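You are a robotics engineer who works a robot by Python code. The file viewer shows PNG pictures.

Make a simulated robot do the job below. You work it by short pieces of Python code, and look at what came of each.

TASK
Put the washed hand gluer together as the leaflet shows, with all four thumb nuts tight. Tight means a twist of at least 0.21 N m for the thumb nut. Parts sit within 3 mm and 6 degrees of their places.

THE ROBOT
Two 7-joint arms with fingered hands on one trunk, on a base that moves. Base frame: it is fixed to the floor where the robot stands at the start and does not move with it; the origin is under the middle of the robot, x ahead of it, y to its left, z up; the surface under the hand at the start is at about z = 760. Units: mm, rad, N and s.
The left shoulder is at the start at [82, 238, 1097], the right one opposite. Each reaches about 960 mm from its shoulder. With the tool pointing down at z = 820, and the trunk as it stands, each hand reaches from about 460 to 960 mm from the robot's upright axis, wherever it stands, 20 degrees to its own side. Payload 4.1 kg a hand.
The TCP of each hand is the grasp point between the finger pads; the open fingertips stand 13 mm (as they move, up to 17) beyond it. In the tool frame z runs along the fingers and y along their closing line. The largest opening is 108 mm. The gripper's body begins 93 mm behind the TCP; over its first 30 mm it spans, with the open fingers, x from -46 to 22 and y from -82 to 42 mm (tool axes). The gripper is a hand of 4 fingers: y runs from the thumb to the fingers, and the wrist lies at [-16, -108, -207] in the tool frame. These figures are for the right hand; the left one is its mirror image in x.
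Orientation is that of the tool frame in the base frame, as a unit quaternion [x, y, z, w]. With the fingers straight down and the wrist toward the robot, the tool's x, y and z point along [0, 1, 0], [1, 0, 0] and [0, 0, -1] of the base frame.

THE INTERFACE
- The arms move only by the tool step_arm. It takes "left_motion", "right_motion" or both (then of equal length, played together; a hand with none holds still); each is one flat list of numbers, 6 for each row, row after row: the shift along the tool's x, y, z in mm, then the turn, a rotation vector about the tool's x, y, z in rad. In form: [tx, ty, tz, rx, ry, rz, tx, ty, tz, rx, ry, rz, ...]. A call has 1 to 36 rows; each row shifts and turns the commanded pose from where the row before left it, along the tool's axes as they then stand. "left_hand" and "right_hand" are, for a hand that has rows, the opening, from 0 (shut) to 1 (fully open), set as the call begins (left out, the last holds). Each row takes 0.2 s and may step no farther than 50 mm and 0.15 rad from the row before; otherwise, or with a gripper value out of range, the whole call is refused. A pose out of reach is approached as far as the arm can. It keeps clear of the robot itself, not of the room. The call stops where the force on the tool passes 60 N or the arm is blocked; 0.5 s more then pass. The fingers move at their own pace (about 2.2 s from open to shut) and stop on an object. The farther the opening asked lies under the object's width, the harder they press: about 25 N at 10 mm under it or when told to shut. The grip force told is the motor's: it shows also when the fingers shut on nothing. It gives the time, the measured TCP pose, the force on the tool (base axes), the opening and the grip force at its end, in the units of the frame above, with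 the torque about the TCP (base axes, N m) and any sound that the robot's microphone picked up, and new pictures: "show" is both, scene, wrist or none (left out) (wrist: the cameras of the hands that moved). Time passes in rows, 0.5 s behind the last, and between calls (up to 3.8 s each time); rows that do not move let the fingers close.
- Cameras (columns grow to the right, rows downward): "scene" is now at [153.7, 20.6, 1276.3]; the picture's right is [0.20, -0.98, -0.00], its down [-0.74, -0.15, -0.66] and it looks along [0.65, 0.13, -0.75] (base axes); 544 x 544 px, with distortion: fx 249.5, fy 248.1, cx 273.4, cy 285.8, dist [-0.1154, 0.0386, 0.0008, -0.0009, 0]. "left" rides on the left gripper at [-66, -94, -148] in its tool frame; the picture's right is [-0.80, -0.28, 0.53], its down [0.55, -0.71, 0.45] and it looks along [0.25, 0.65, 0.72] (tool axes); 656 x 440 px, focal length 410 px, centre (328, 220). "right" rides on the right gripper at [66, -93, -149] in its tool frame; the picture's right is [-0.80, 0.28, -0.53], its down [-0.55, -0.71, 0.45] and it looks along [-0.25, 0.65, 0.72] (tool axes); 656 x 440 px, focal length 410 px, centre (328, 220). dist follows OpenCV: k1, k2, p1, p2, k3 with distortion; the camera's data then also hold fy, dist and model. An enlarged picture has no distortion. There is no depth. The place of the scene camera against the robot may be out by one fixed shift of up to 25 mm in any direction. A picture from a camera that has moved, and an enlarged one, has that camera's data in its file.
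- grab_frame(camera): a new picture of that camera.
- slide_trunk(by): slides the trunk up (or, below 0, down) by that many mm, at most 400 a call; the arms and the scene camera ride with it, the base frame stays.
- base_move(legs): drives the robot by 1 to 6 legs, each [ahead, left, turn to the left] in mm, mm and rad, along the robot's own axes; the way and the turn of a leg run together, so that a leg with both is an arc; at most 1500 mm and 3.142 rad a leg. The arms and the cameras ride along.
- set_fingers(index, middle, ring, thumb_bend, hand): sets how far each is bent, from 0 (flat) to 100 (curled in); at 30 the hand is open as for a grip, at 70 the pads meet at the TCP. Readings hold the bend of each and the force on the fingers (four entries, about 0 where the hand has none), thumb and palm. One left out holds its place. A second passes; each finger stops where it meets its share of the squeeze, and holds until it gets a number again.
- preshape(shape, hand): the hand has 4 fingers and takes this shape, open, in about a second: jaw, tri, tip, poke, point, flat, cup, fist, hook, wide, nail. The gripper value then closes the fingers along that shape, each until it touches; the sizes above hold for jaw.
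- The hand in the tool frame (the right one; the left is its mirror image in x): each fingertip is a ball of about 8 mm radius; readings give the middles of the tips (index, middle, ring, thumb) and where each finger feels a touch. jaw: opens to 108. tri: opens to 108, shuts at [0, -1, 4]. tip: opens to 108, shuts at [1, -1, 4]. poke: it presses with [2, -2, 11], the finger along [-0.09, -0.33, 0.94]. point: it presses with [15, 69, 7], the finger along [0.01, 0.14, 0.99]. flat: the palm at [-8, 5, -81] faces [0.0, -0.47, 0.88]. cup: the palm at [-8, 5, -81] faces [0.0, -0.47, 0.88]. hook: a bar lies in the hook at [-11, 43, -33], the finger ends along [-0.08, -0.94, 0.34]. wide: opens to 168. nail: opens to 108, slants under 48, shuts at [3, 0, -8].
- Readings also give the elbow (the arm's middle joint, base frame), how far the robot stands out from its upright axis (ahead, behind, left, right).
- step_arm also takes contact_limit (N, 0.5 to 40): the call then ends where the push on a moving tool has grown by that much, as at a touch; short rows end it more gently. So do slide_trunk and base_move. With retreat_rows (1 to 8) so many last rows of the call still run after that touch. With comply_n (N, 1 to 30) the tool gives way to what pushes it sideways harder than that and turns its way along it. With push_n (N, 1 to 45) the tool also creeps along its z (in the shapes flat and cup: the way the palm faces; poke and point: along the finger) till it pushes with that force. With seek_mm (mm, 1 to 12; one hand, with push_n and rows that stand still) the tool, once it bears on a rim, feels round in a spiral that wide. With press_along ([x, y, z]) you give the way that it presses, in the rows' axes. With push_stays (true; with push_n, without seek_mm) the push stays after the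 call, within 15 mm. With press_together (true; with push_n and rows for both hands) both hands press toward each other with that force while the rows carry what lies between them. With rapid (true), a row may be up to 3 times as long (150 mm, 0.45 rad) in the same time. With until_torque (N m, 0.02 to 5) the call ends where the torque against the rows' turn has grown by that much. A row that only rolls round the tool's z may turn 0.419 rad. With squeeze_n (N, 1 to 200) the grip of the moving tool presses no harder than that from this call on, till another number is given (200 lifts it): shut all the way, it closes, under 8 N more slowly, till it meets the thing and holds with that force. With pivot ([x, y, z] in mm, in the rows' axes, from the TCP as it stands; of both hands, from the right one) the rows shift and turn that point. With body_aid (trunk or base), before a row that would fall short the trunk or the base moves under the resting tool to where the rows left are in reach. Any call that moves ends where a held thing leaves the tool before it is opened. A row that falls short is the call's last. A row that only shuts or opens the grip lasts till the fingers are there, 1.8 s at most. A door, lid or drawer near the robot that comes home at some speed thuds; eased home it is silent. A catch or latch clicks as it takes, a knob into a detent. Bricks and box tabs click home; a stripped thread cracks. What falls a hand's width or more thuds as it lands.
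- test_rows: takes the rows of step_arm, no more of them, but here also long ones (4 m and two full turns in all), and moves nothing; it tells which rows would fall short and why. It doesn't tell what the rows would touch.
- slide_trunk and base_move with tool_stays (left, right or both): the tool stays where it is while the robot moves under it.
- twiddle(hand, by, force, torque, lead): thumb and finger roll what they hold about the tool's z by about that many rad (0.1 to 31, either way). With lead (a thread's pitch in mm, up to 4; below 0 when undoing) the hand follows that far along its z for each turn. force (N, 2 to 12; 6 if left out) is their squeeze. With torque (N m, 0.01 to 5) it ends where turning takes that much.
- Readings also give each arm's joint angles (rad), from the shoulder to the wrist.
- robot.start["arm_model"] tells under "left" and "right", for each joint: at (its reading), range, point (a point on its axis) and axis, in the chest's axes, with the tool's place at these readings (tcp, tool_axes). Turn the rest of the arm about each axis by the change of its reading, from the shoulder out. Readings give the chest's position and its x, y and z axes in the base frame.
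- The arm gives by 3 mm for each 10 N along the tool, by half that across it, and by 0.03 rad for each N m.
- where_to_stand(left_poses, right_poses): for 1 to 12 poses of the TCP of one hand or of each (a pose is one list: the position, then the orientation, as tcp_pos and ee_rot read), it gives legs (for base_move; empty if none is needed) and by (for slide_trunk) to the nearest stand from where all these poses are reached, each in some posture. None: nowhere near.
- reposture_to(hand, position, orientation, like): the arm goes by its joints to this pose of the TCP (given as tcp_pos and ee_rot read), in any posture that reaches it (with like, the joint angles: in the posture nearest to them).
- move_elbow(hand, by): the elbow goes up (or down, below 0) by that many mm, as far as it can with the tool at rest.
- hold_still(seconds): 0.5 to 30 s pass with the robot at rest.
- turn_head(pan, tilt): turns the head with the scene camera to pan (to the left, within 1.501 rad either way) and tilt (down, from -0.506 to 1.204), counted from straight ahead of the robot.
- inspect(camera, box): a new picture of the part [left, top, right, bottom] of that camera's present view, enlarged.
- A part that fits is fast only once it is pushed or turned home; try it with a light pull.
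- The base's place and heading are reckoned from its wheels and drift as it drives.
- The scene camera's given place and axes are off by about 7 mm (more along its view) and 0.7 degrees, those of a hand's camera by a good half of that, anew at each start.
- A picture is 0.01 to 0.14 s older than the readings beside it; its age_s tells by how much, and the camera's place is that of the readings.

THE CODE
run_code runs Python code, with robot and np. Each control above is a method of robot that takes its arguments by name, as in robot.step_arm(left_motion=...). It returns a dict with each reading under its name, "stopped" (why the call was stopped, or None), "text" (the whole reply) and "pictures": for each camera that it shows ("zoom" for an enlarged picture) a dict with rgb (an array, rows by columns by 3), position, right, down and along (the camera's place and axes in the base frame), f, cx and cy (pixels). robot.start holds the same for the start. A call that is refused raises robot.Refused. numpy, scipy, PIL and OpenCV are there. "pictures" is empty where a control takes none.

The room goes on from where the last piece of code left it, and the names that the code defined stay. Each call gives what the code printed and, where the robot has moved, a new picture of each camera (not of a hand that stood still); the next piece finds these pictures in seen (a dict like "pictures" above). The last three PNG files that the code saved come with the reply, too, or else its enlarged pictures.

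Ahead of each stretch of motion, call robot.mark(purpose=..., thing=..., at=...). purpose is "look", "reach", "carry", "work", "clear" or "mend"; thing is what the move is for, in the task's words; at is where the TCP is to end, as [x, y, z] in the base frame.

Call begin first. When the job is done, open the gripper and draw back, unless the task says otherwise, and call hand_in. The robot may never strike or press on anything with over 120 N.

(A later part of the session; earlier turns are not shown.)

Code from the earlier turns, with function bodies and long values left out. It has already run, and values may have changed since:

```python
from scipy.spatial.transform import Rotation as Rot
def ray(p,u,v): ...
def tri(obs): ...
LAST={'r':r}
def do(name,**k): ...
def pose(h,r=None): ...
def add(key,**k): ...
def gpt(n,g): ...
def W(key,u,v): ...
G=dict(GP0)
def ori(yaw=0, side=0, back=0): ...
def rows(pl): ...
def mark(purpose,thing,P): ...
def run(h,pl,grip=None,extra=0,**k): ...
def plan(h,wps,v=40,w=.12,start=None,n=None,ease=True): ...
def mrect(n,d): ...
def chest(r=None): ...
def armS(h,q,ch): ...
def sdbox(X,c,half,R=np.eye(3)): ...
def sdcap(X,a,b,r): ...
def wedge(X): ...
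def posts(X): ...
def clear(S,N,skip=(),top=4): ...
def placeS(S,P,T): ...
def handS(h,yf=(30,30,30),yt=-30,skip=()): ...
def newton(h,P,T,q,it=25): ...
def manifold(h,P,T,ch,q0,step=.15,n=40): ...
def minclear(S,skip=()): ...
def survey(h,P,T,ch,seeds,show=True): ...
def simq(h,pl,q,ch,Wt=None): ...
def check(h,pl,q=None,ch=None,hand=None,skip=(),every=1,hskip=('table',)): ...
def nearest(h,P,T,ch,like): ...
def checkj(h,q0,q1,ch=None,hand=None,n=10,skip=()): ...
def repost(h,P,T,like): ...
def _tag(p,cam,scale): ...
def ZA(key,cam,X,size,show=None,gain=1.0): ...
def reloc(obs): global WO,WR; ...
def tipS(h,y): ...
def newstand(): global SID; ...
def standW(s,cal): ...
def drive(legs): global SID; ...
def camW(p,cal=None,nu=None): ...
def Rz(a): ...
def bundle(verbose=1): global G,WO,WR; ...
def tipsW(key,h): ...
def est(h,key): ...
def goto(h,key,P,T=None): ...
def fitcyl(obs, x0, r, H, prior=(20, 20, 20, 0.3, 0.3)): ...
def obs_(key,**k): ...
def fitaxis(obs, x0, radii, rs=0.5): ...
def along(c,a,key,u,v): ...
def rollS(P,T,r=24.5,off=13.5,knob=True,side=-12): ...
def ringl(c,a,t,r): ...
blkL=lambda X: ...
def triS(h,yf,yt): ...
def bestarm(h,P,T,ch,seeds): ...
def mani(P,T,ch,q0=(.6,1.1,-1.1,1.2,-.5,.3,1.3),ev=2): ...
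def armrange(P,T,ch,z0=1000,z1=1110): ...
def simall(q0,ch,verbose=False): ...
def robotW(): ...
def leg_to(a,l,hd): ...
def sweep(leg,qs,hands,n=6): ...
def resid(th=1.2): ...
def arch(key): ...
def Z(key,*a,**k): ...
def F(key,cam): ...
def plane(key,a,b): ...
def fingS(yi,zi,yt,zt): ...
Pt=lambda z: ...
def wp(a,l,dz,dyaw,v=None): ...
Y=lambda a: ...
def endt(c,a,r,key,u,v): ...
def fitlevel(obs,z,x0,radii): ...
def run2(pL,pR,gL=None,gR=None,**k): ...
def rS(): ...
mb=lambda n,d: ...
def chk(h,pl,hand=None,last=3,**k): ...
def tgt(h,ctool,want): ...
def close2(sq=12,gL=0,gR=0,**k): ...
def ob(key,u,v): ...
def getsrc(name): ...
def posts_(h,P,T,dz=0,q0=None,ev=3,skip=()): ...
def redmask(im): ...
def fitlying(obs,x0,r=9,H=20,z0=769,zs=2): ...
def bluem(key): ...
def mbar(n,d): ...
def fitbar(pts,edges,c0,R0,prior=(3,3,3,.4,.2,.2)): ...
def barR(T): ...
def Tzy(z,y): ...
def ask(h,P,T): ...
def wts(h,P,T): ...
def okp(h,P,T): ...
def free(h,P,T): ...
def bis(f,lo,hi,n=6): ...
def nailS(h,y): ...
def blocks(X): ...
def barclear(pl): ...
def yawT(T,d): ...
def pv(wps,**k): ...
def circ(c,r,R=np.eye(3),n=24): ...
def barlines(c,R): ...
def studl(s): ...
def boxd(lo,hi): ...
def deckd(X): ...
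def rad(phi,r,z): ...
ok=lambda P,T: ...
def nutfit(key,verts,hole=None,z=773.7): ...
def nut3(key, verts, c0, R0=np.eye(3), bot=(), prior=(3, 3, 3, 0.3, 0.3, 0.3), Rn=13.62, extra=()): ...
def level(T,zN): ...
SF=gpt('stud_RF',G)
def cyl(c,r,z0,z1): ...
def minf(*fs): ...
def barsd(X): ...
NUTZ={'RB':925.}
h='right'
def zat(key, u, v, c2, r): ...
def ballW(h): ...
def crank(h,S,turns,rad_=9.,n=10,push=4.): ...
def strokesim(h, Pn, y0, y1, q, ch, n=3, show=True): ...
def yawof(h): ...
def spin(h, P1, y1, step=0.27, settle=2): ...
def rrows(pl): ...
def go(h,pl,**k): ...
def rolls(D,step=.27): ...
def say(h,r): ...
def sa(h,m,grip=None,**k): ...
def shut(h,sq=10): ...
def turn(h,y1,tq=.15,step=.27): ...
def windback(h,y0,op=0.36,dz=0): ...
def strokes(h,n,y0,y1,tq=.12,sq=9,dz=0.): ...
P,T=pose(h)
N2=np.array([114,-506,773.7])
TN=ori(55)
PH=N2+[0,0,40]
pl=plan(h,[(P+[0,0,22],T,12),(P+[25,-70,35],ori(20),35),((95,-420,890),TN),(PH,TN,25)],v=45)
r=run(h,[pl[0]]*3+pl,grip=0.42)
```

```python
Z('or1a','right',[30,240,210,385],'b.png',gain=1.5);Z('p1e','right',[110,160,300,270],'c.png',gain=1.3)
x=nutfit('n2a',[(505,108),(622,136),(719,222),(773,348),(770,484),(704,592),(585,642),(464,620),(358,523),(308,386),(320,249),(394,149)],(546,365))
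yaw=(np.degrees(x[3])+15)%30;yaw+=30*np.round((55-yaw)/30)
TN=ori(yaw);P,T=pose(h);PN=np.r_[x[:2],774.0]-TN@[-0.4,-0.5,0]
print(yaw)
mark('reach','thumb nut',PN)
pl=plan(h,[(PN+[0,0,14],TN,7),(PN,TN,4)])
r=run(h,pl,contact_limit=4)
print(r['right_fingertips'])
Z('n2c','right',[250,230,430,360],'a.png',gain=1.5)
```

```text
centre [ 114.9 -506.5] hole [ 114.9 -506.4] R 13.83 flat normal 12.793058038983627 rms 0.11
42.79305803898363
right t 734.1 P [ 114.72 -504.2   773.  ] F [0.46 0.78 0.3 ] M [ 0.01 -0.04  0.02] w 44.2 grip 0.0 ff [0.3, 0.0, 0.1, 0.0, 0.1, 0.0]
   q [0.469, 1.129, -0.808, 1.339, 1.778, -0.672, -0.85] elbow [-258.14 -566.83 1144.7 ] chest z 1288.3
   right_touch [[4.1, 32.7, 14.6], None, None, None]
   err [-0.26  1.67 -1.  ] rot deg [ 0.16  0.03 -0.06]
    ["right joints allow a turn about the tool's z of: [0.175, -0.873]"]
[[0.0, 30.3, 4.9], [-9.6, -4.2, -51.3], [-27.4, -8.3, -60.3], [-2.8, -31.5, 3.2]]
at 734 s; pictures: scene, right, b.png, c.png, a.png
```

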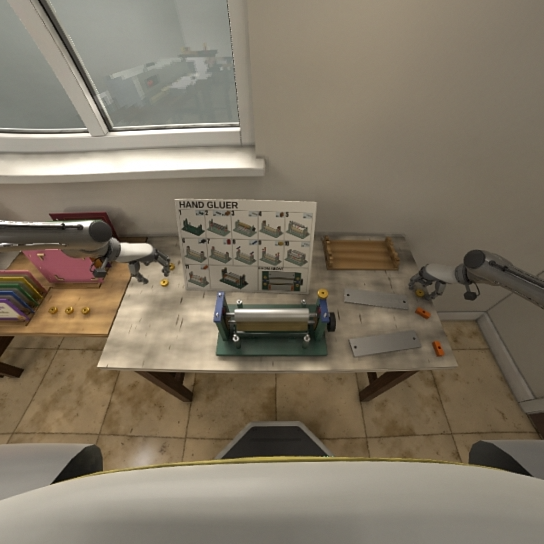

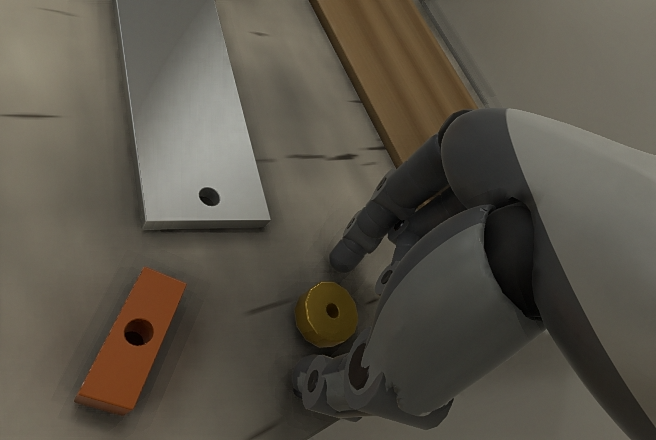

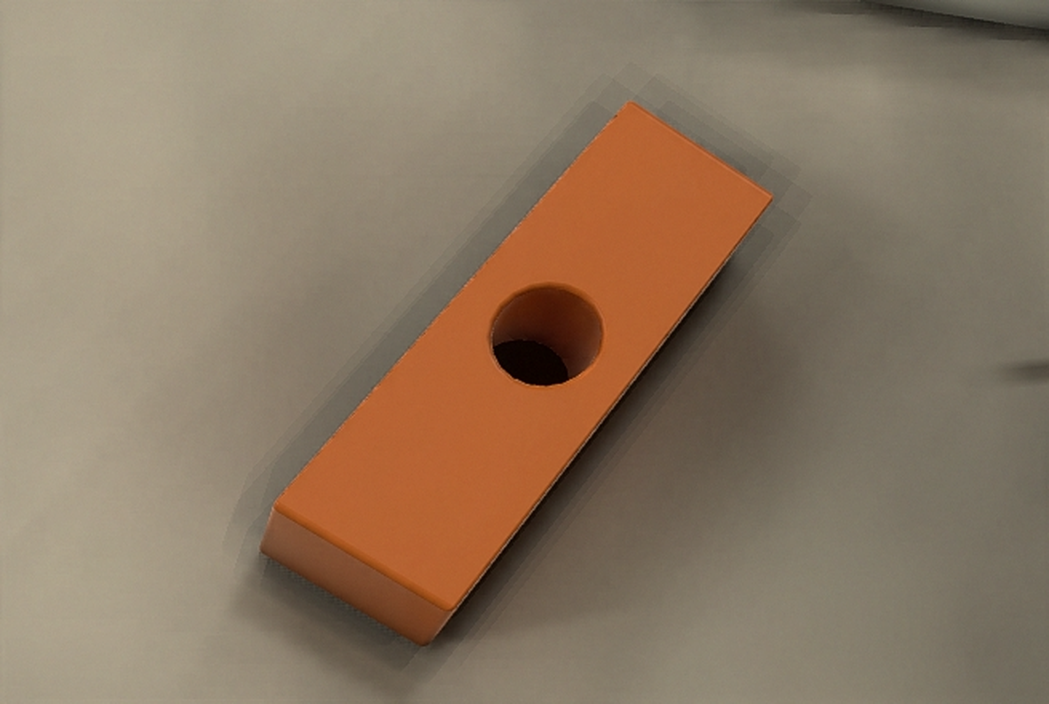

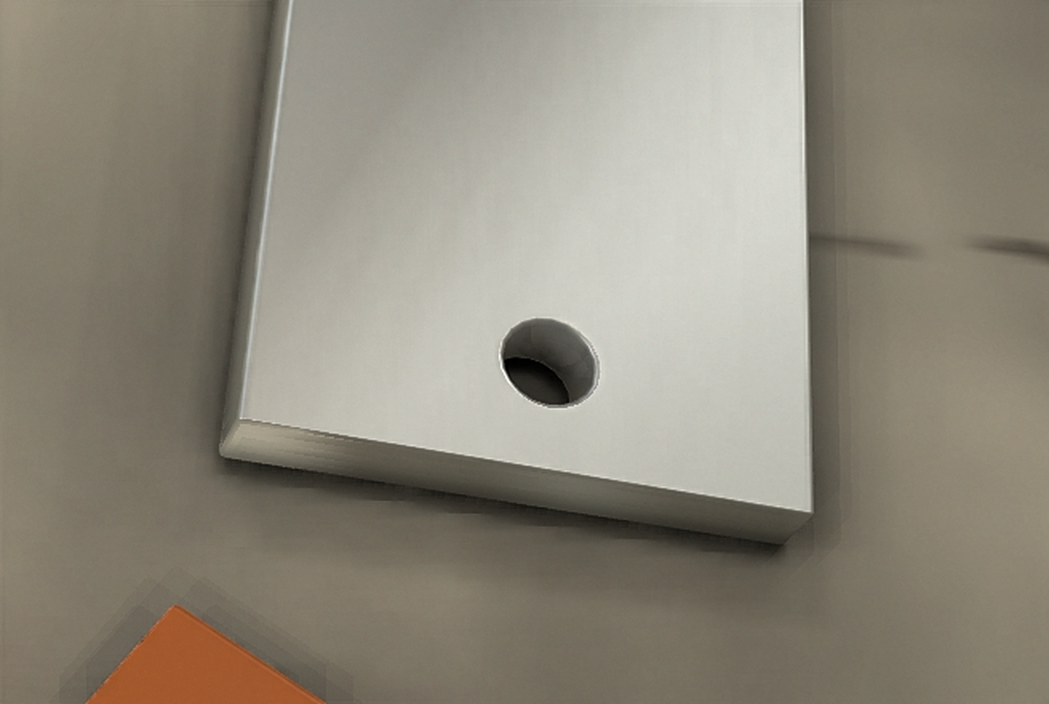

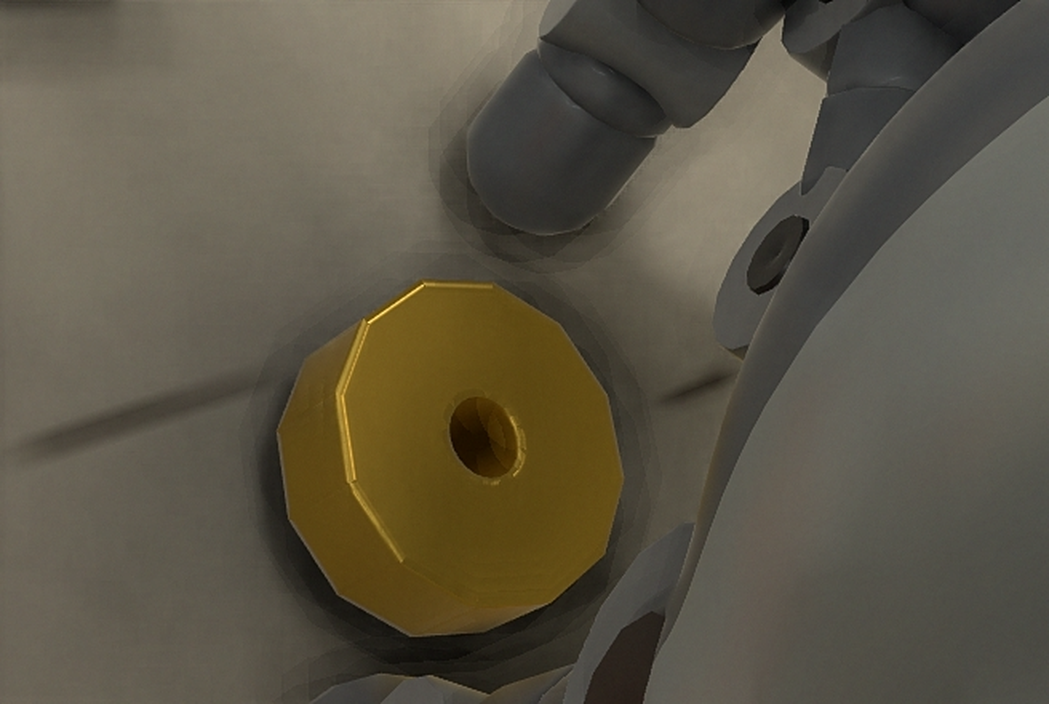

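```python
P,T=pose(h)
Z('or1b','right',[40,250,240,430],None);Z('p1f','right',[110,150,300,260],None)
P1=P+T@[0.4,-1.6,-0.7]
r=run(h,[(P,T),(P1,T)]);r=shut(h,7)
print(r['right_fingertips'],r['right_touch'])
if 20<r['right_width']<27 and r['right_finger forces'][4]>3:
    P,T=pose(h);mark('carry','thumb nut',P+[0,0,25])
    pl=plan(h,[(P+[0,0,6],T,3),(P+[-3,5,28],T,9)])
    r=run(h,pl)
Z('n2e','right',[250,230,430,360],'a.png',gain=1.5)
```

```text
right t 734.7 P [ 115.16 -504.95  775.1 ] F [-0.5   0.11  0.  ] M [-0.01 -0.05  0.01] w 44.2 grip 0.0 ff [0.1, 0.1, 0.0, 0.0, 0.0, 0.0]
   q [0.466, 1.134, -0.806, 1.346, 1.778, -0.67, -0.848] elbow [-260.89 -571.95 1142.8 ] chest z 1288.3
   err [1.88 0.05 1.4 ] rot deg [0. 0. 0.]
    ["right joints allow a turn about the tool's z of: [0.175, -0.873]"]
  t 736 P [ 115.2 -505.3  774.7] yaw 43 F [0.0, -0.2, 0.9] Mz 0.0 w 21.9 ff 6.4 6.4 q [ 0.5  1.1 -0.8  1.3  1.8 -0.7 -0.8] 
[[0.3, 17.0, 4.1], [-9.0, -3.7, -56.9], [-26.6, -7.5, -65.6], [-1.7, -20.9, 3.3]] [[-1.7, 12.8, 4.6], None, None, [1.7, -14.5, 2.4]]
right t 738.3 P [ 111.34 -501.25  802.5 ] F [-0.8  -0.08 -0.5 ] M [-0.   -0.01 -0.02] w 22.5 grip 6.2 ff [5.9, 0.0, 0.1, 0.0, 6.0, 0.1]
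   q [0.473, 1.196, -0.827, 1.436, 1.763, -0.653, -0.77] elbow [-264.17 -579.69 1166.6 ] chest z 1291.2
   right_touch [[-1.3, 11.9, 3.7], None, None, [0.9, -16.2, 3.1]]
   err [-0.87 -0.95 -0.2 ] rot deg [-0.  0.  0.]
    ["right joints allow a turn about the tool's z of: [0.175, -1.222]"]
at 738 s; pictures: scene, right, a.png
```

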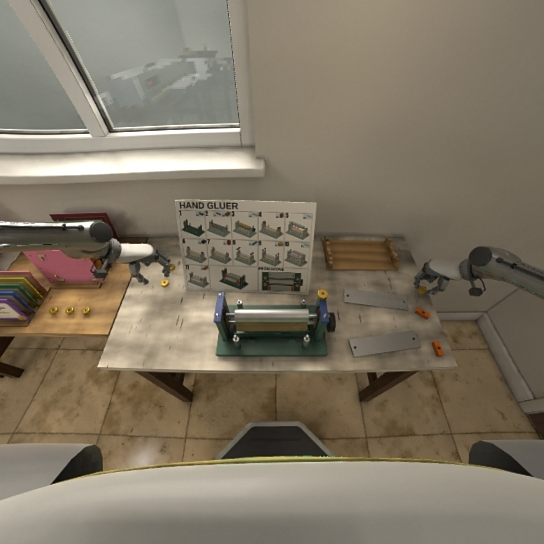

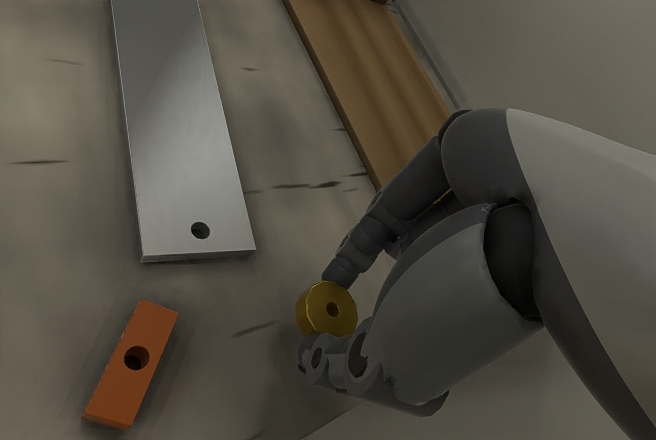

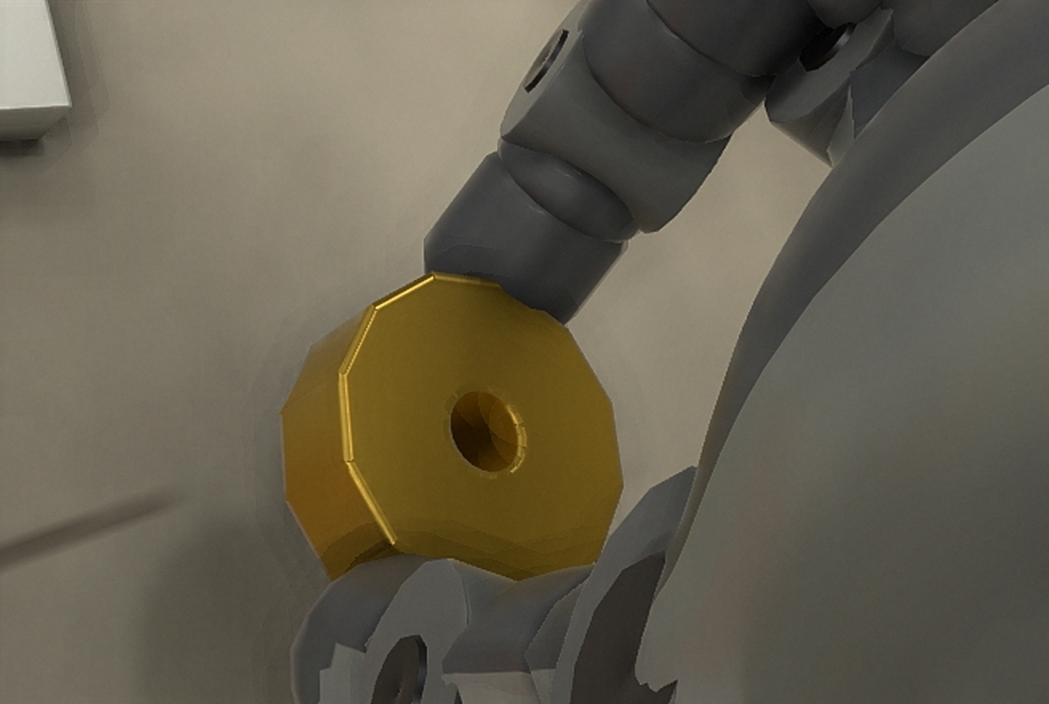

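```python
for dz in(0,60,90):
    print(dz)
    for P_,y in(((240,376.5,774),-45),((166,382,774),-60)):
        cp,C=chest();M=manifold('left',np.array(P_,float),ori(y),(cp+[0,0,dz],C),np.array(LAST['r']['left_joint angles']),step=.15,n=8)
        print('  ',len(M),M[len(M)//2].round(2) if M else None)
    Pn=np.r_[SF[:2],924];ch=(cp+[0,0,dz],C)
    pl=plan(h,[(np.array([50,-300,930-dz]),ori(80)),(Pn+[0,0,-dz],ori(110)),(Pn+[0,0,-dz],ori(184))]);q=simq(h,pl,LAST['r'][h+'_joint angles'],(cp,C))[-1]
    Q=strokesim(h,Pn,184,4,q,ch,show=False)
```

```text
0
   17 [ 0.75  0.79 -0.86  1.    1.62 -0.76 -0.79]
   17 [ 0.62  0.92 -0.81  1.24  1.69 -0.87 -0.99]
lim [1.47 0.99 1.14 0.03 0.88 0.23 1.19] min|q6| 0.74 step 0.39 (167, 'wrist', 'nuts')
60
   17 [ 0.76  0.59 -0.66  0.63  1.58 -0.83 -1.08]
   17 [ 0.59  0.76 -0.71  1.01  1.65 -0.9  -1.17]
lim [1.28 0.89 1.04 0.17 0.96 0.36 1.12] min|q6| 0.69 step 0.39 (167, 'wrist', 'nuts')
90
   0 None
   17 [ 0.6   0.67 -0.64  0.84  1.63 -0.93 -1.29]
lim [1.2  0.84 0.99 0.24 0.98 0.39 1.09] min|q6| 0.66 step 0.4 (167, 'wrist', 'nuts')
at 738 s; pictures: none, as the robot has not moved
```

```python
P,T=pose(h)
CN=np.array([0.1,-2.0,0.6])
mark('carry','thumb nut',P+[0,0,50])
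r=do('slide_trunk',by=50.,tool_stays='left');say(h,r)
TS=ori(108);PS=SF+[0,0,13.6+6]-TS@CN
pl=plan(h,[((50,-380,905),ori(65)),((-25,-220,945),ori(100)),(PS+[0,-20,8],TS,20),(PS,TS,8)],v=40)
q=chk(h,pl,hand=tipS(h,19),hskip=())
mark('carry','thumb nut',PS)
r=run(h,pl)
print(r['right_fingertips'])
Z('n2f','right',[230,220,440,390],'a.png',gain=1.3)
ZA('n2g','scene',SF+[15,10,0],60,'b.png')
Z('n2h','right',[130,170,330,350],'c.png',gain=1.3)
```

```text
t 740 P [ 110.7 -500.3  852.1] yaw 43 F [0.1, -0.1, -0.3] Mz 0.02 w 22.1 ff 6.1 5.9 q [ 0.5  1.2 -0.8  1.4  1.8 -0.7 -0.8] 
right 19 rows; min lim 0.3 min clear [(16, 'thumb', 'posts', '18'), (18, 'index', 'posts', '15')] q_end [ 0.73  0.96 -1.07  2.19  1.48 -1.04 -0.71]
right t 744.6 P [ -44.88 -125.93  937.6 ] F [-0.66 -0.25 -0.1 ] M [-0.    0.02  0.  ] w 23.3 grip 7.1 ff [6.1, 0.1, 0.0, 0.1, 6.1, 0.0]
   q [0.721, 0.967, -1.066, 2.201, 1.47, -1.045, -0.707] elbow [-176.5 -515.6 1190.4] chest z 1337.0
   right_touch [[-1.1, 11.7, 3.6], None, None, [0.5, -14.7, 3.1]]
   err [-0.28 -0.66 -1.2 ] rot deg [-0.34  0.02  0.03]
    ["right joints allow a turn about the tool's z of: [2.793, -3.84]"]
[[0.3, 17.0, 4.1], [-8.4, -2.4, -63.9], [-27.1, -4.0, -70.6], [-0.9, -21.1, 2.7]]
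at 745 s; pictures: scene, right, a.png, b.png, c.png
```

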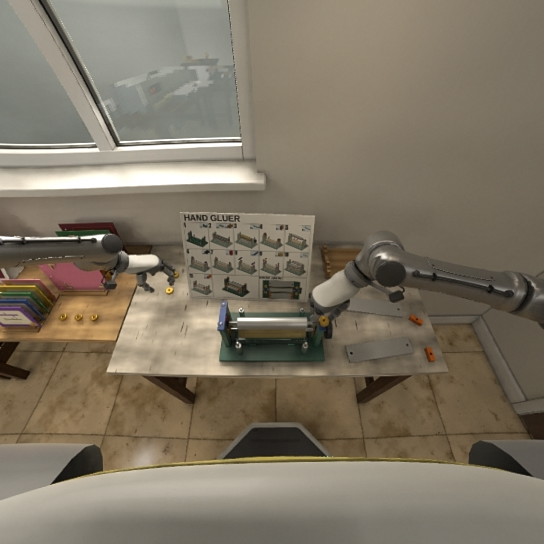

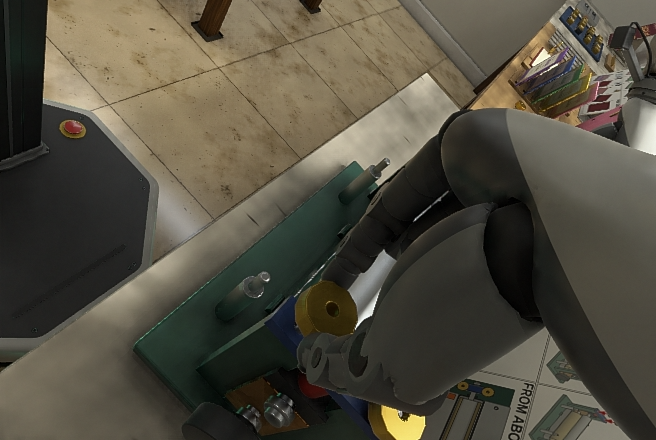

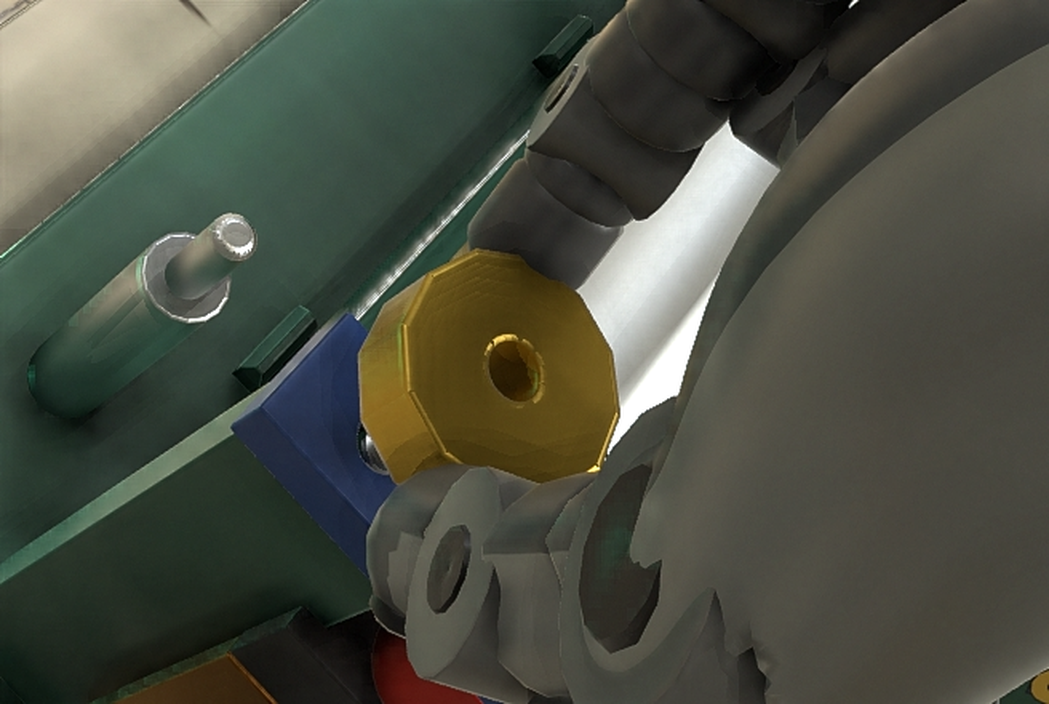

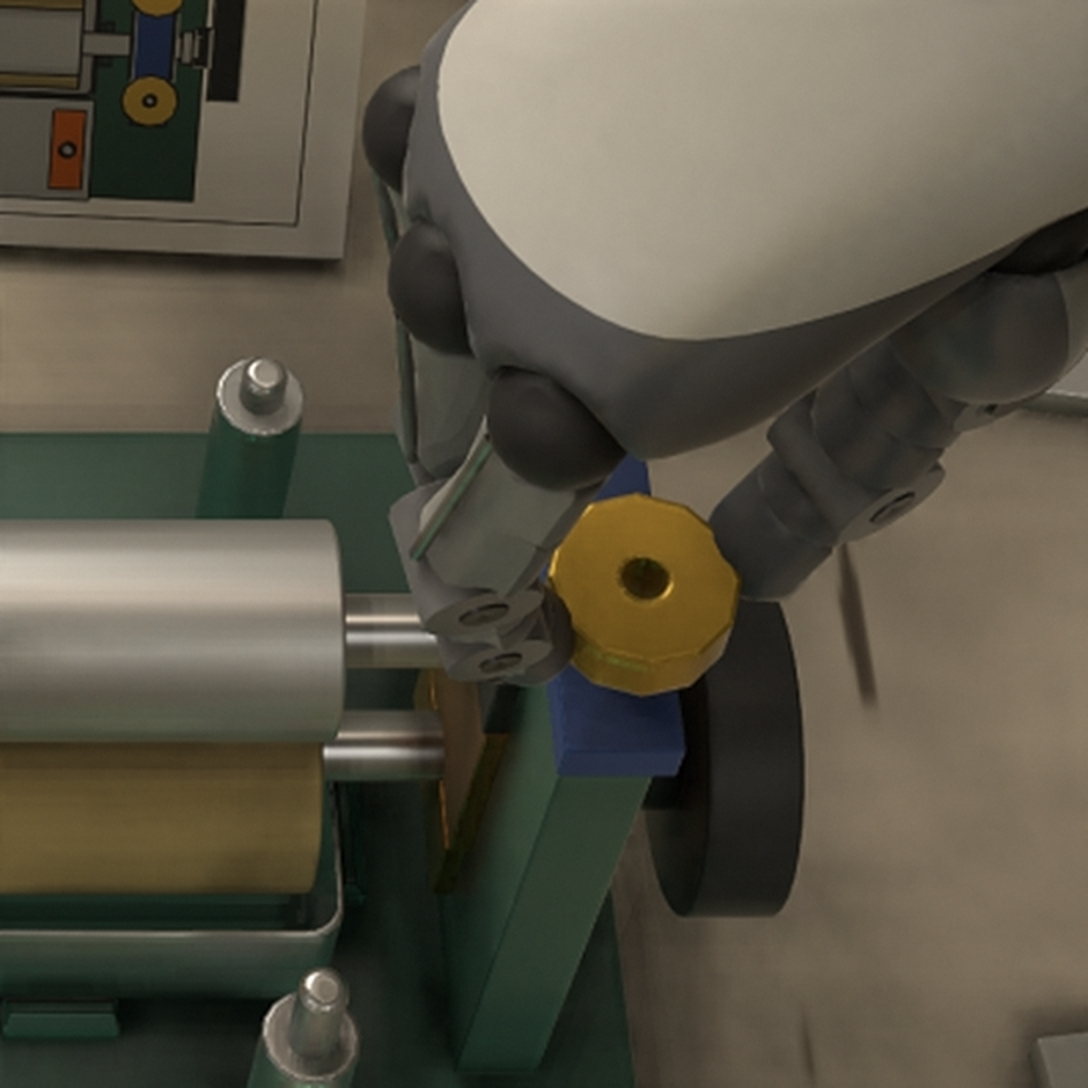

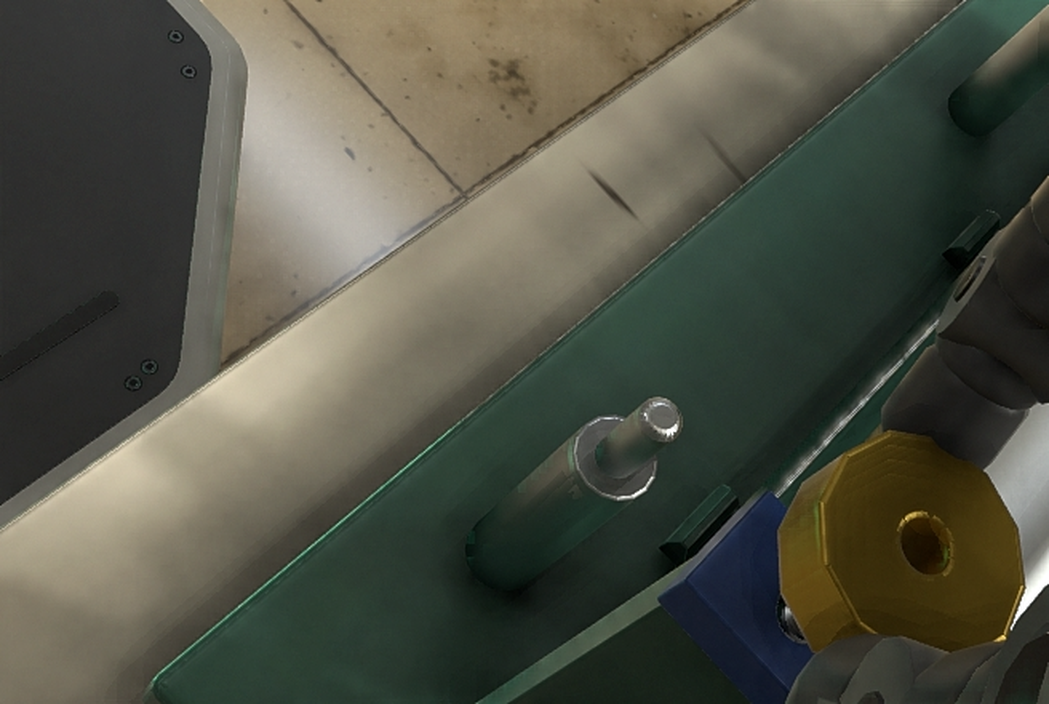

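```python
add('n2f',pin_RF=(236,234));add('n2g',pin_RF=(323,986),pin_RB=(263,373),pfoot_RFo=(537,1071),pfoot_RFi=(459,1071))
bundle(0);SF=gpt('stud_RF',G)
P,T=pose(h)
print('bar corners',tri([W('n2f',260,404),W('n2g',686,754)]),tri([W('n2f',348,312),W('n2g',564,752)]))
c,R=nut3('n2f',[(477,252),(521,259),(578,294),(611,348),(618,411),(597,469),(444,455),(409,391),(404,324),(427,275)],P+T@CN,bot=[(358,354),(361,417),(396,484)],extra=[('n2f',513,370,2),('n2g',646,578,2),('n2g',641,494,0),('n2g',688,507,0),('n2g',739,585,0),('n2g',727,628,0),('n2g',693,655,0),('n2g',647,661,0),('n2g',552,571,0),('n2g',596,503,0)])
print('stud',SF,'hub',c-13.5*R[:,2],'in tool',T.T@(c-P))
print('hole tri',tri([W('n2f',513,370),W('n2g',646,578)]))
```

```text
bar corners (array([ -59.14, -136.64,  907.75]), [0.2822691141740466, 0.28226911417406686]) (array([ -58.49, -118.74,  907.03]), [0.11221513232128597, 0.1122151323212637])
nut top [ -44.82 -127.65  936.12] tilt [ 0.2 -2.9] vertex ang 26.2 sd [0.03 0.03 0.05] [0.3 0.2 0.1] rms 2.37
stud [ -44.11 -127.27  918.6 ] hub [ -44.13 -127.6   922.64] in tool [ 0.48 -1.66  1.49]
hole tri (array([ -44.87, -127.81,  936.31]), [0.09977599514109764, 0.09977599514095133])
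at 745 s; pictures: none, as the robot has not moved
```

```python
def lower_nut(h,c,R,target,depth=14):
    P,T=pose(h);hub=c-13.5*R[:,2]
    dR=Rot.from_rotvec(.85*np.cross(R[:,2],[0,0,1.])).as_matrix()
    T1=dR@T;P1=np.r_[target[:2],hub[2]]+dR@(P-hub);g=hub[2]-918.6
    mark('carry','thumb nut',P1-[0,0,g+6.5])
    pl=plan(h,[(P1-[0,0,max(g-2,.5)],T1,2),(P1-[0,0,g+3],T1,1.6),(P1-[0,0,g+9],T1,1.2)],w=.03,ease=False)
    return run(h,pl,contact_limit=3.)
r=lower_nut(h,c,R,[-44.4,-127.4])
print(r['right_fingertips'])
Z('n2f','right',[230,220,440,390],'a.png',gain=1.3)
ZA('n2g','scene',SF+[15,10,0],60,'b.png')
```

```text
STOPPED: stopped in row 10 (right hand): the force on the tool changed by as much as was asked; the commanded pose now lies on the row's line, as far along as the tool got
right t 747.3 P [ -45.34 -124.51  926.9 ] F [-0.98 -1.2   0.  ] M [-0.01  0.03 -0.01] w 22.6 grip 6.7 ff [6.0, 0.0, 0.1, 0.1, 6.8, 0.0]
   q [0.721, 0.946, -1.073, 2.157, 1.506, -1.054, -0.73] elbow [-173.15 -511.07 1182.1 ] chest z 1337.0
   right_touch [[-0.1, 11.0, 4.1], None, None, [0.4, -15.4, 3.0]]
   err [-0.84  1.16  2.33] rot deg [ 0.21 -0.32 -0.05]
    ["right joints allow a turn about the tool's z of: [2.793, -3.84]", "stopped in row 10 (right hand): the force on the tool changed by as much as was asked; the commanded pose now lies on the row's line, as far along as the tool got"]
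[[1.0, 15.9, 4.7], [-8.4, -2.4, -63.9], [-27.1, -4.0, -70.6], [-1.6, -21.8, 4.1]]
at 747 s; pictures: scene, right, a.png, b.png
```

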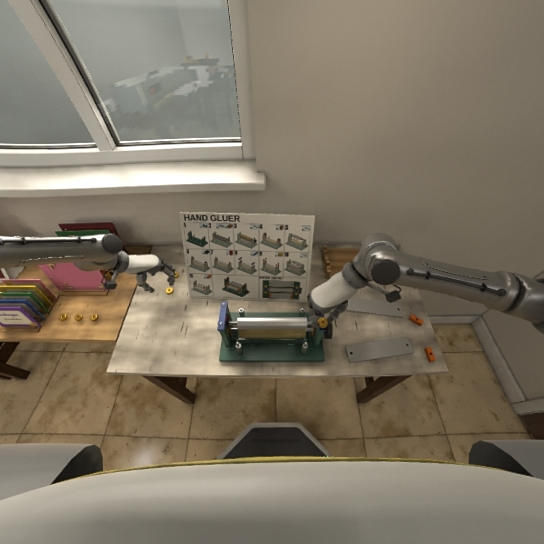

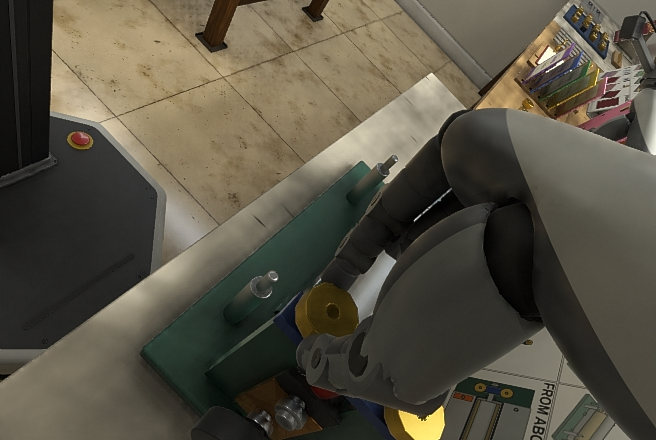

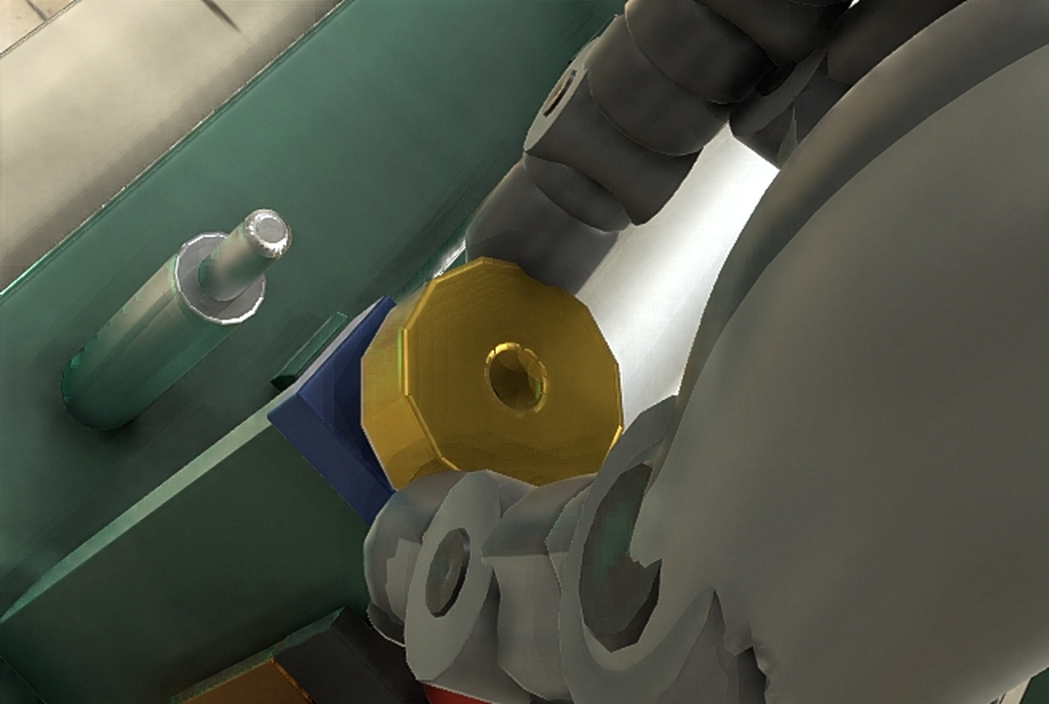

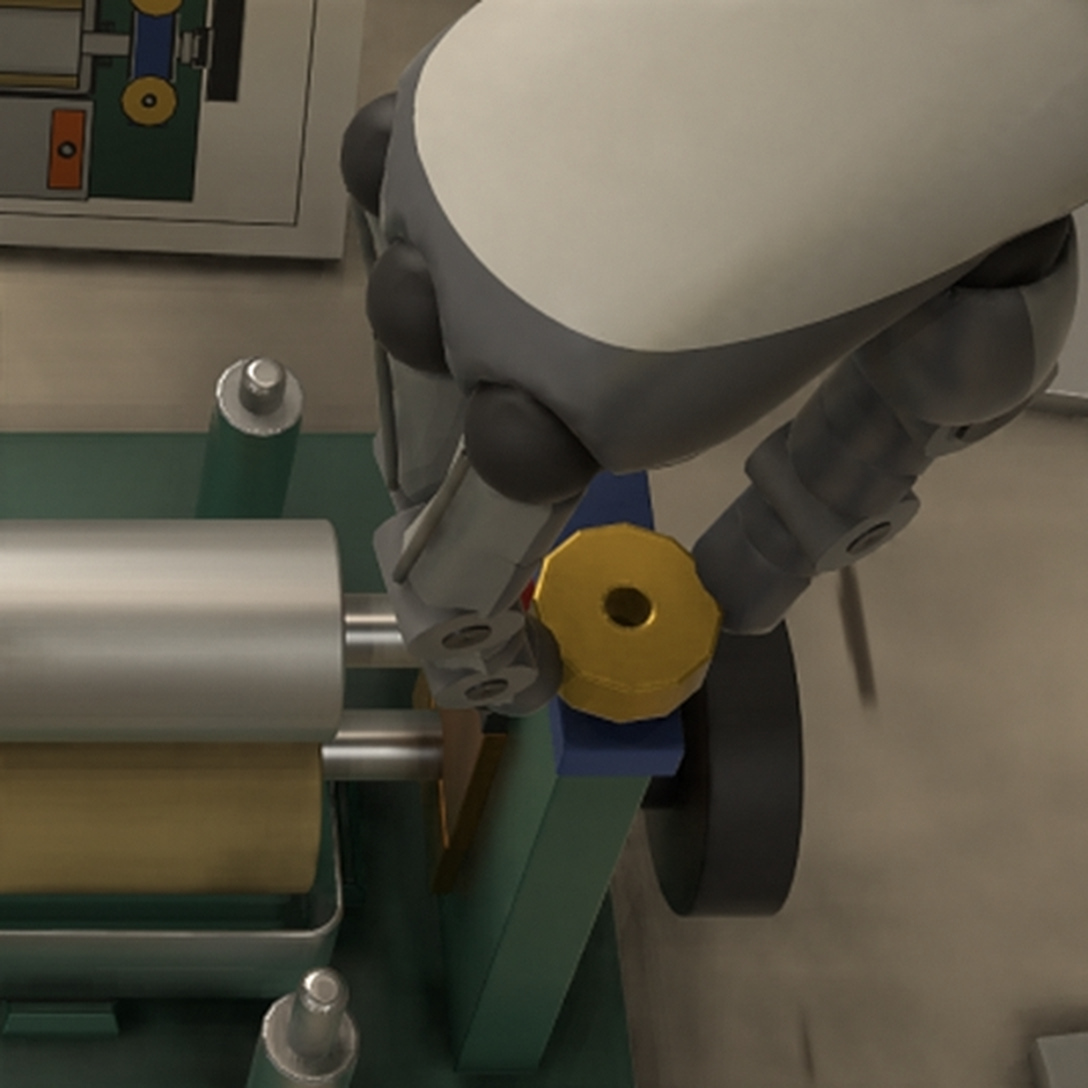

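```python
print('top',tri([W('n2f',516,378),W('n2g',629,607)]))
def firstturn(h,Sx,y1,down=1.0):
    P,T=pose(h);D=np.radians(y1-yawof(h));N=int(np.ceil(abs(D)/.135))+1;wt=np.ones(N);wt[0]=.5;wt[-1]=.5;s=np.cumsum(wt)/wt.sum()
    c=np.r_[Sx[:2],P[2]]
    pl=[(P,T)]+[(c+Rz(D*u)@(P-c)-[0,0,down*min(1,.5+u)],Rz(D*u)@T) for u in s]
    return sa(h,rows(pl),until_torque=.15)
mark('work','thumb nut',np.r_[SF[:2],925])
r=firstturn(h,[-44.6,-127.3],4)
print(r['right_fingertips'],r['right_touch'])
Z('n2f','right',[230,220,440,390],'a.png',gain=1.3)
```

```text
top (array([ -44.18, -127.79,  925.23]), [0.24712090169721312, 0.24712090169712536])
  t 751 P [ -41.9 -125.9  925.1] yaw 4 F [-2.0, 0.1, 1.2] Mz 0.0 w 21.2 ff 5.9 7.0 q [ 0.1  0.5 -0.9  2.3 -0.1 -1.6  1. ] 
[[-0.1, 16.0, 4.2], [-8.4, -2.4, -63.9], [-27.1, -4.0, -70.6], [-1.6, -21.8, 4.1]] [[-0.3, 11.1, 4.0], None, None, [-0.7, -16.1, 3.3]]
at 751 s; pictures: scene, right, a.png
```

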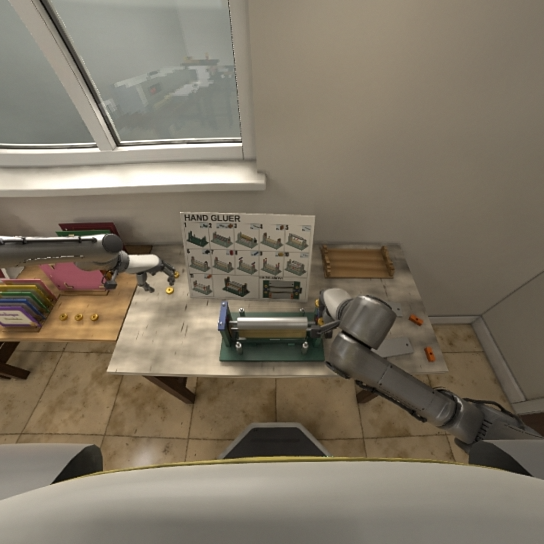

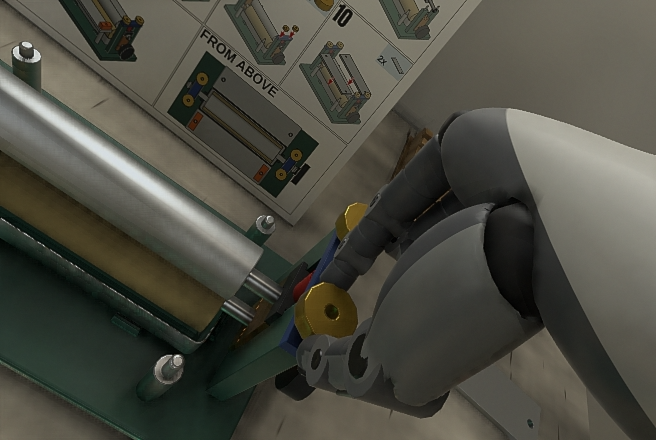

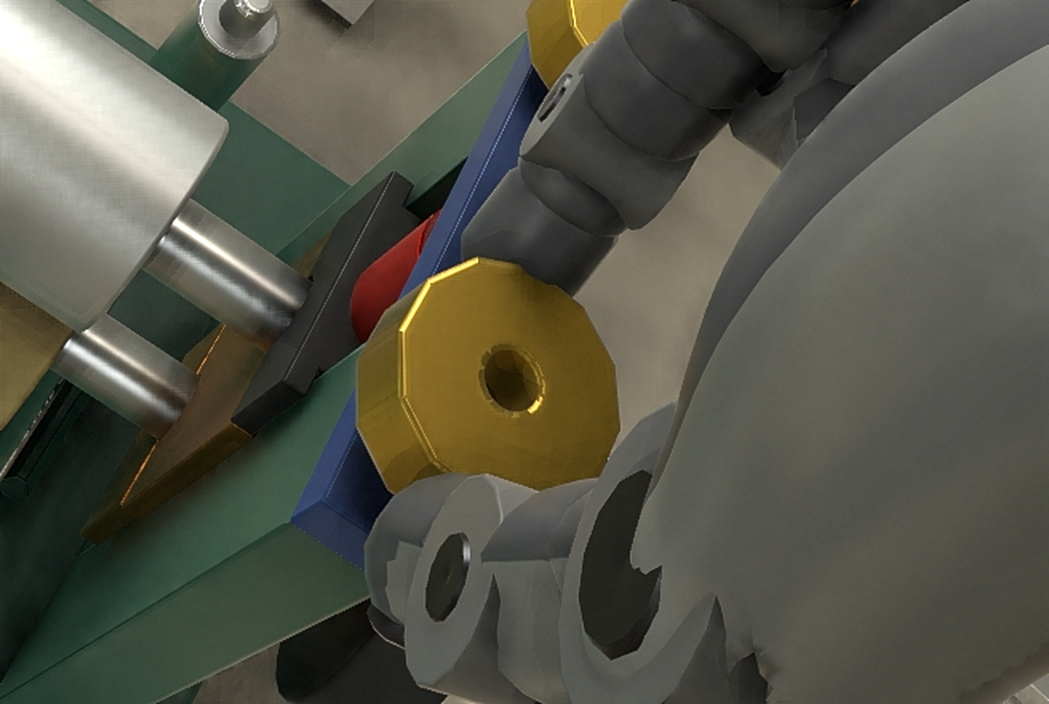

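```python
Pc=np.r_[[-44.3,-127.3],924.3]
q=chk(h,[(pose(h))]+[(Pc,ori(y)) for y in np.linspace(4,184,13)],hand=tipS(h,27),hskip=())
def windfix(h,Pc,y0,op=0.36):
    P,T=pose(h);y=yawof(h)
    r=sa(h,[0.]*6+rows([(P,T),(np.array(Pc,float),ori(y))]),grip=op)
    return sa(h,rolls(-np.radians(y0-y),.3),until_torque=.2)
r=windfix(h,Pc,184)
if not r['stopped']:
    r=shut(h,9);r=turn(h,4,.12,.25)
    if not r['stopped'] and r['right_width']>19:r=strokes(h,3,184,4,dz=.35)
print(r['right_fingertips'],r['right_touch'])
Z('n2f','right',[230,220,440,390],'a.png',gain=1.3)
```

```text
right 14 rows; min lim 0.14 min clear [(6, 'index', 'bars', '1'), (6, 'index', 'bars', '2')] q_end [ 1.05  0.7  -1.31  1.91  1.81 -1.62 -1.83]
  t 753 P [ -43.3 -128.6  924.5] yaw 4 F [-0.1, 0.4, -0.5] Mz 0.0 w 37.1 ff 0.1 0.1 q [ 0.1  0.5 -0.9  2.3 -0.1 -1.6  1. ] 
  t 755 P [ -43.1 -127.4  923.3] yaw 184 F [-0.2, -0.5, -0.4] Mz -0.01 w 37.1 ff 0.0 0.0 q [ 1.   0.7 -1.3  1.9  1.8 -1.6 -1.8] 
  t 757 P [ -44.1 -128.   923.1] yaw 184 F [-2.3, -1.6, 0.1] Mz 0.01 w 23.3 ff 9.1 6.9 q [ 1.   0.7 -1.3  1.9  1.8 -1.6 -1.8] 
  t 760 P [ -42.8 -127.7  924. ] yaw 4 F [-0.1, 0.8, 1.0] Mz 0.02 w 21.3 ff 7.4 6.5 q [ 0.2  0.5 -0.9  2.3 -0.1 -1.6  1. ] 
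  t 764 P [ -42.6 -127.9  923.2] yaw 185 F [0.4, -0.3, 0.1] Mz -0.02 w 37.7 ff 0.0 0.0 q [ 1.1  0.7 -1.3  1.9  1.8 -1.6 -1.8] 
  t 766 P [ -43.6 -129.   922.5] yaw 185 F [-2.8, -1.9, 0.3] Mz 0.06 w 20.3 ff 10.2 7.3 q [ 1.1  0.7 -1.3  1.9  1.8 -1.6 -1.8] 
  t 769 P [ -42.4 -128.7  924.1] yaw 3 F [-1.0, 5.8, -0.2] Mz 0.03 w 20.8 ff 9.5 8.1 q [ 0.2  0.6 -1.   2.3 -0.1 -1.6  1.1] 
  t 774 P [ -42.6 -126.9  923.2] yaw 185 F [0.4, 0.5, -0.3] Mz 0.02 w 40.0 ff 0.0 0.0 q [ 1.1  0.7 -1.4  1.9  1.8 -1.6 -1.8] 
  t 775 P [ -43.5 -128.2  922.5] yaw 184 F [-1.3, -1.2, -0.4] Mz 0.0 w 22.8 ff 7.2 5.3 q [ 1.1  0.7 -1.4  1.9  1.8 -1.6 -1.8] 
  t 779 P [ -42.3 -129.   923.1] yaw 4 F [-2.4, 6.1, 0.8] Mz 0.03 w 21.9 ff 8.9 7.7 q [ 0.2  0.6 -1.   2.3 -0.1 -1.6  1.1] 
  t 783 P [ -41.2 -128.4  921.9] yaw 184 F [0.8, 0.0, -0.8] Mz -0.01 w 38.8 ff 0.1 0.0 q [ 1.1  0.7 -1.4  1.9  1.8 -1.5 -1.8] 
  t 785 P [ -40.9 -128.2  921.7] yaw 184 F [1.7, 1.1, -1.2] Mz -0.02 w 24.3 ff 6.6 7.4 q [ 1.1  0.7 -1.4  1.9  1.8 -1.5 -1.8] 
  t 788 P [ -44.4 -127.9  922.1] yaw 3 F [-4.3, 3.7, 1.0] Mz 0.06 w 24.8 ff 6.8 8.6 q [ 0.2  0.6 -1.   2.3 -0.1 -1.6  1.1] 
[[1.0, 18.3, 3.6], [-9.3, -3.2, -62.8], [-27.2, -3.7, -71.6], [-0.3, -17.6, 3.2]] [[0.0, 13.6, 3.6], None, None, [0.3, -11.8, 3.2]]
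at 788 s; pictures: scene, right, a.png
```

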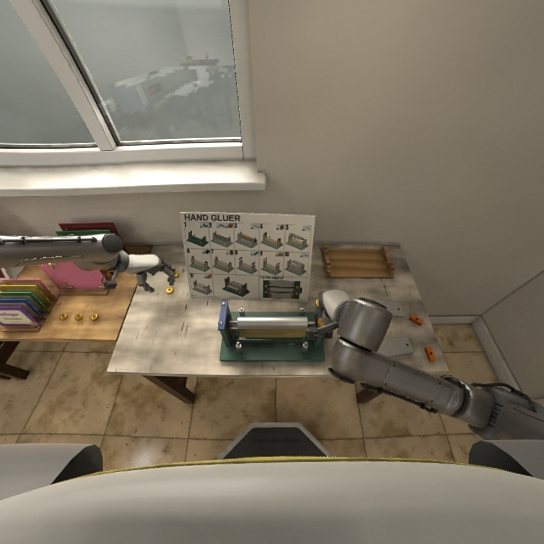

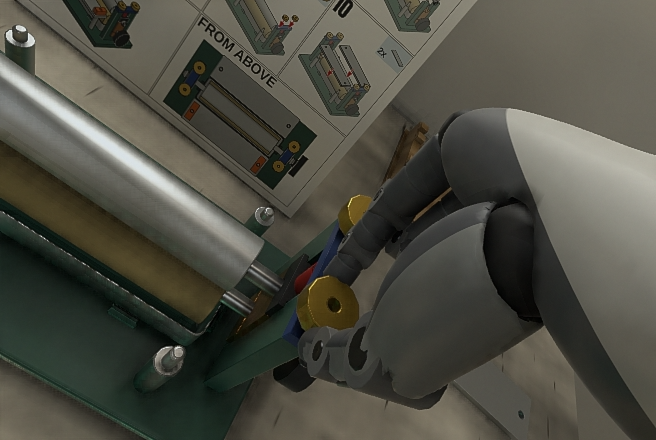

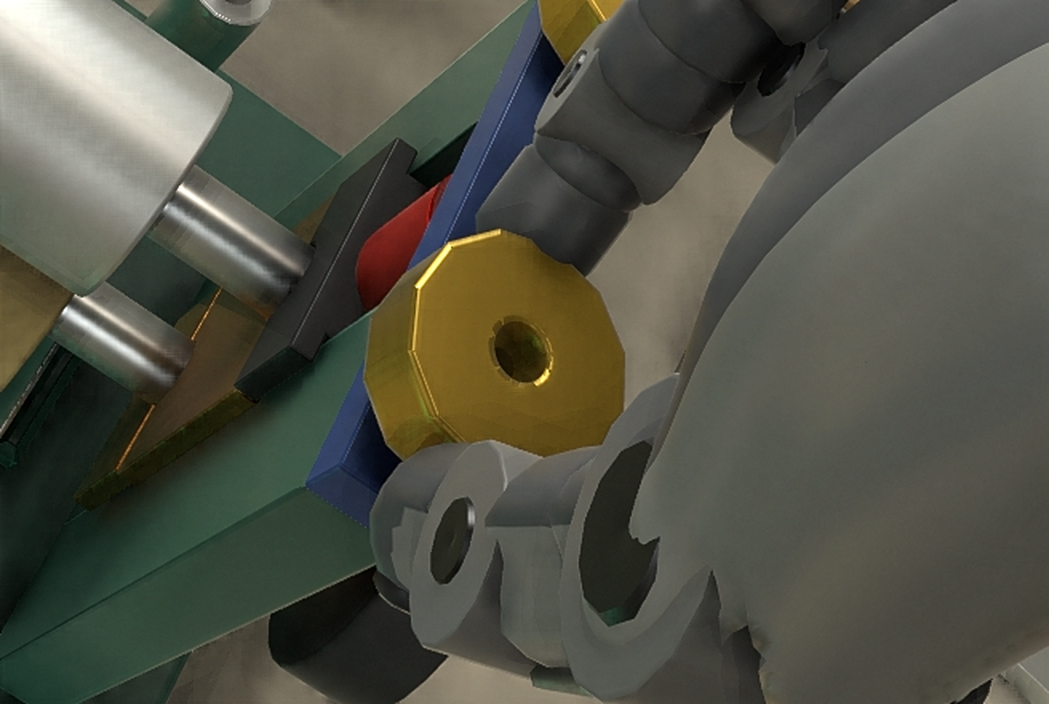

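```python
def rel_h(key,hole,Sx,ref,Xref):
    p,d=ray(*W(key,*ref));e=np.array(Xref)-p;off=e-d*(e@d)
    p,d=ray(*W(key,*hole));p=p+off;e=np.r_[Sx[:2],0]-p;t=(e[:2]@d[:2])/(d[:2]@d[:2]);X=p+t*d
    print('off',off.round(1),'z',X[2].round(2),'miss',np.linalg.norm(X[:2]-Sx[:2]).round(2));return X[2]
rel_h('n2f',(520,352),SF,(341,466),[-58.3,-118.6,907.2])
print(pose(h)[1].round(3))
```

```text
off [ 0.7  1.6 -0.2] z 922.59 miss 0.7
[[-0.06  1.    0.  ]
 [ 1.    0.06  0.  ]
 [ 0.    0.   -1.  ]]
at 788 s; pictures: none, as the robot has not moved
```

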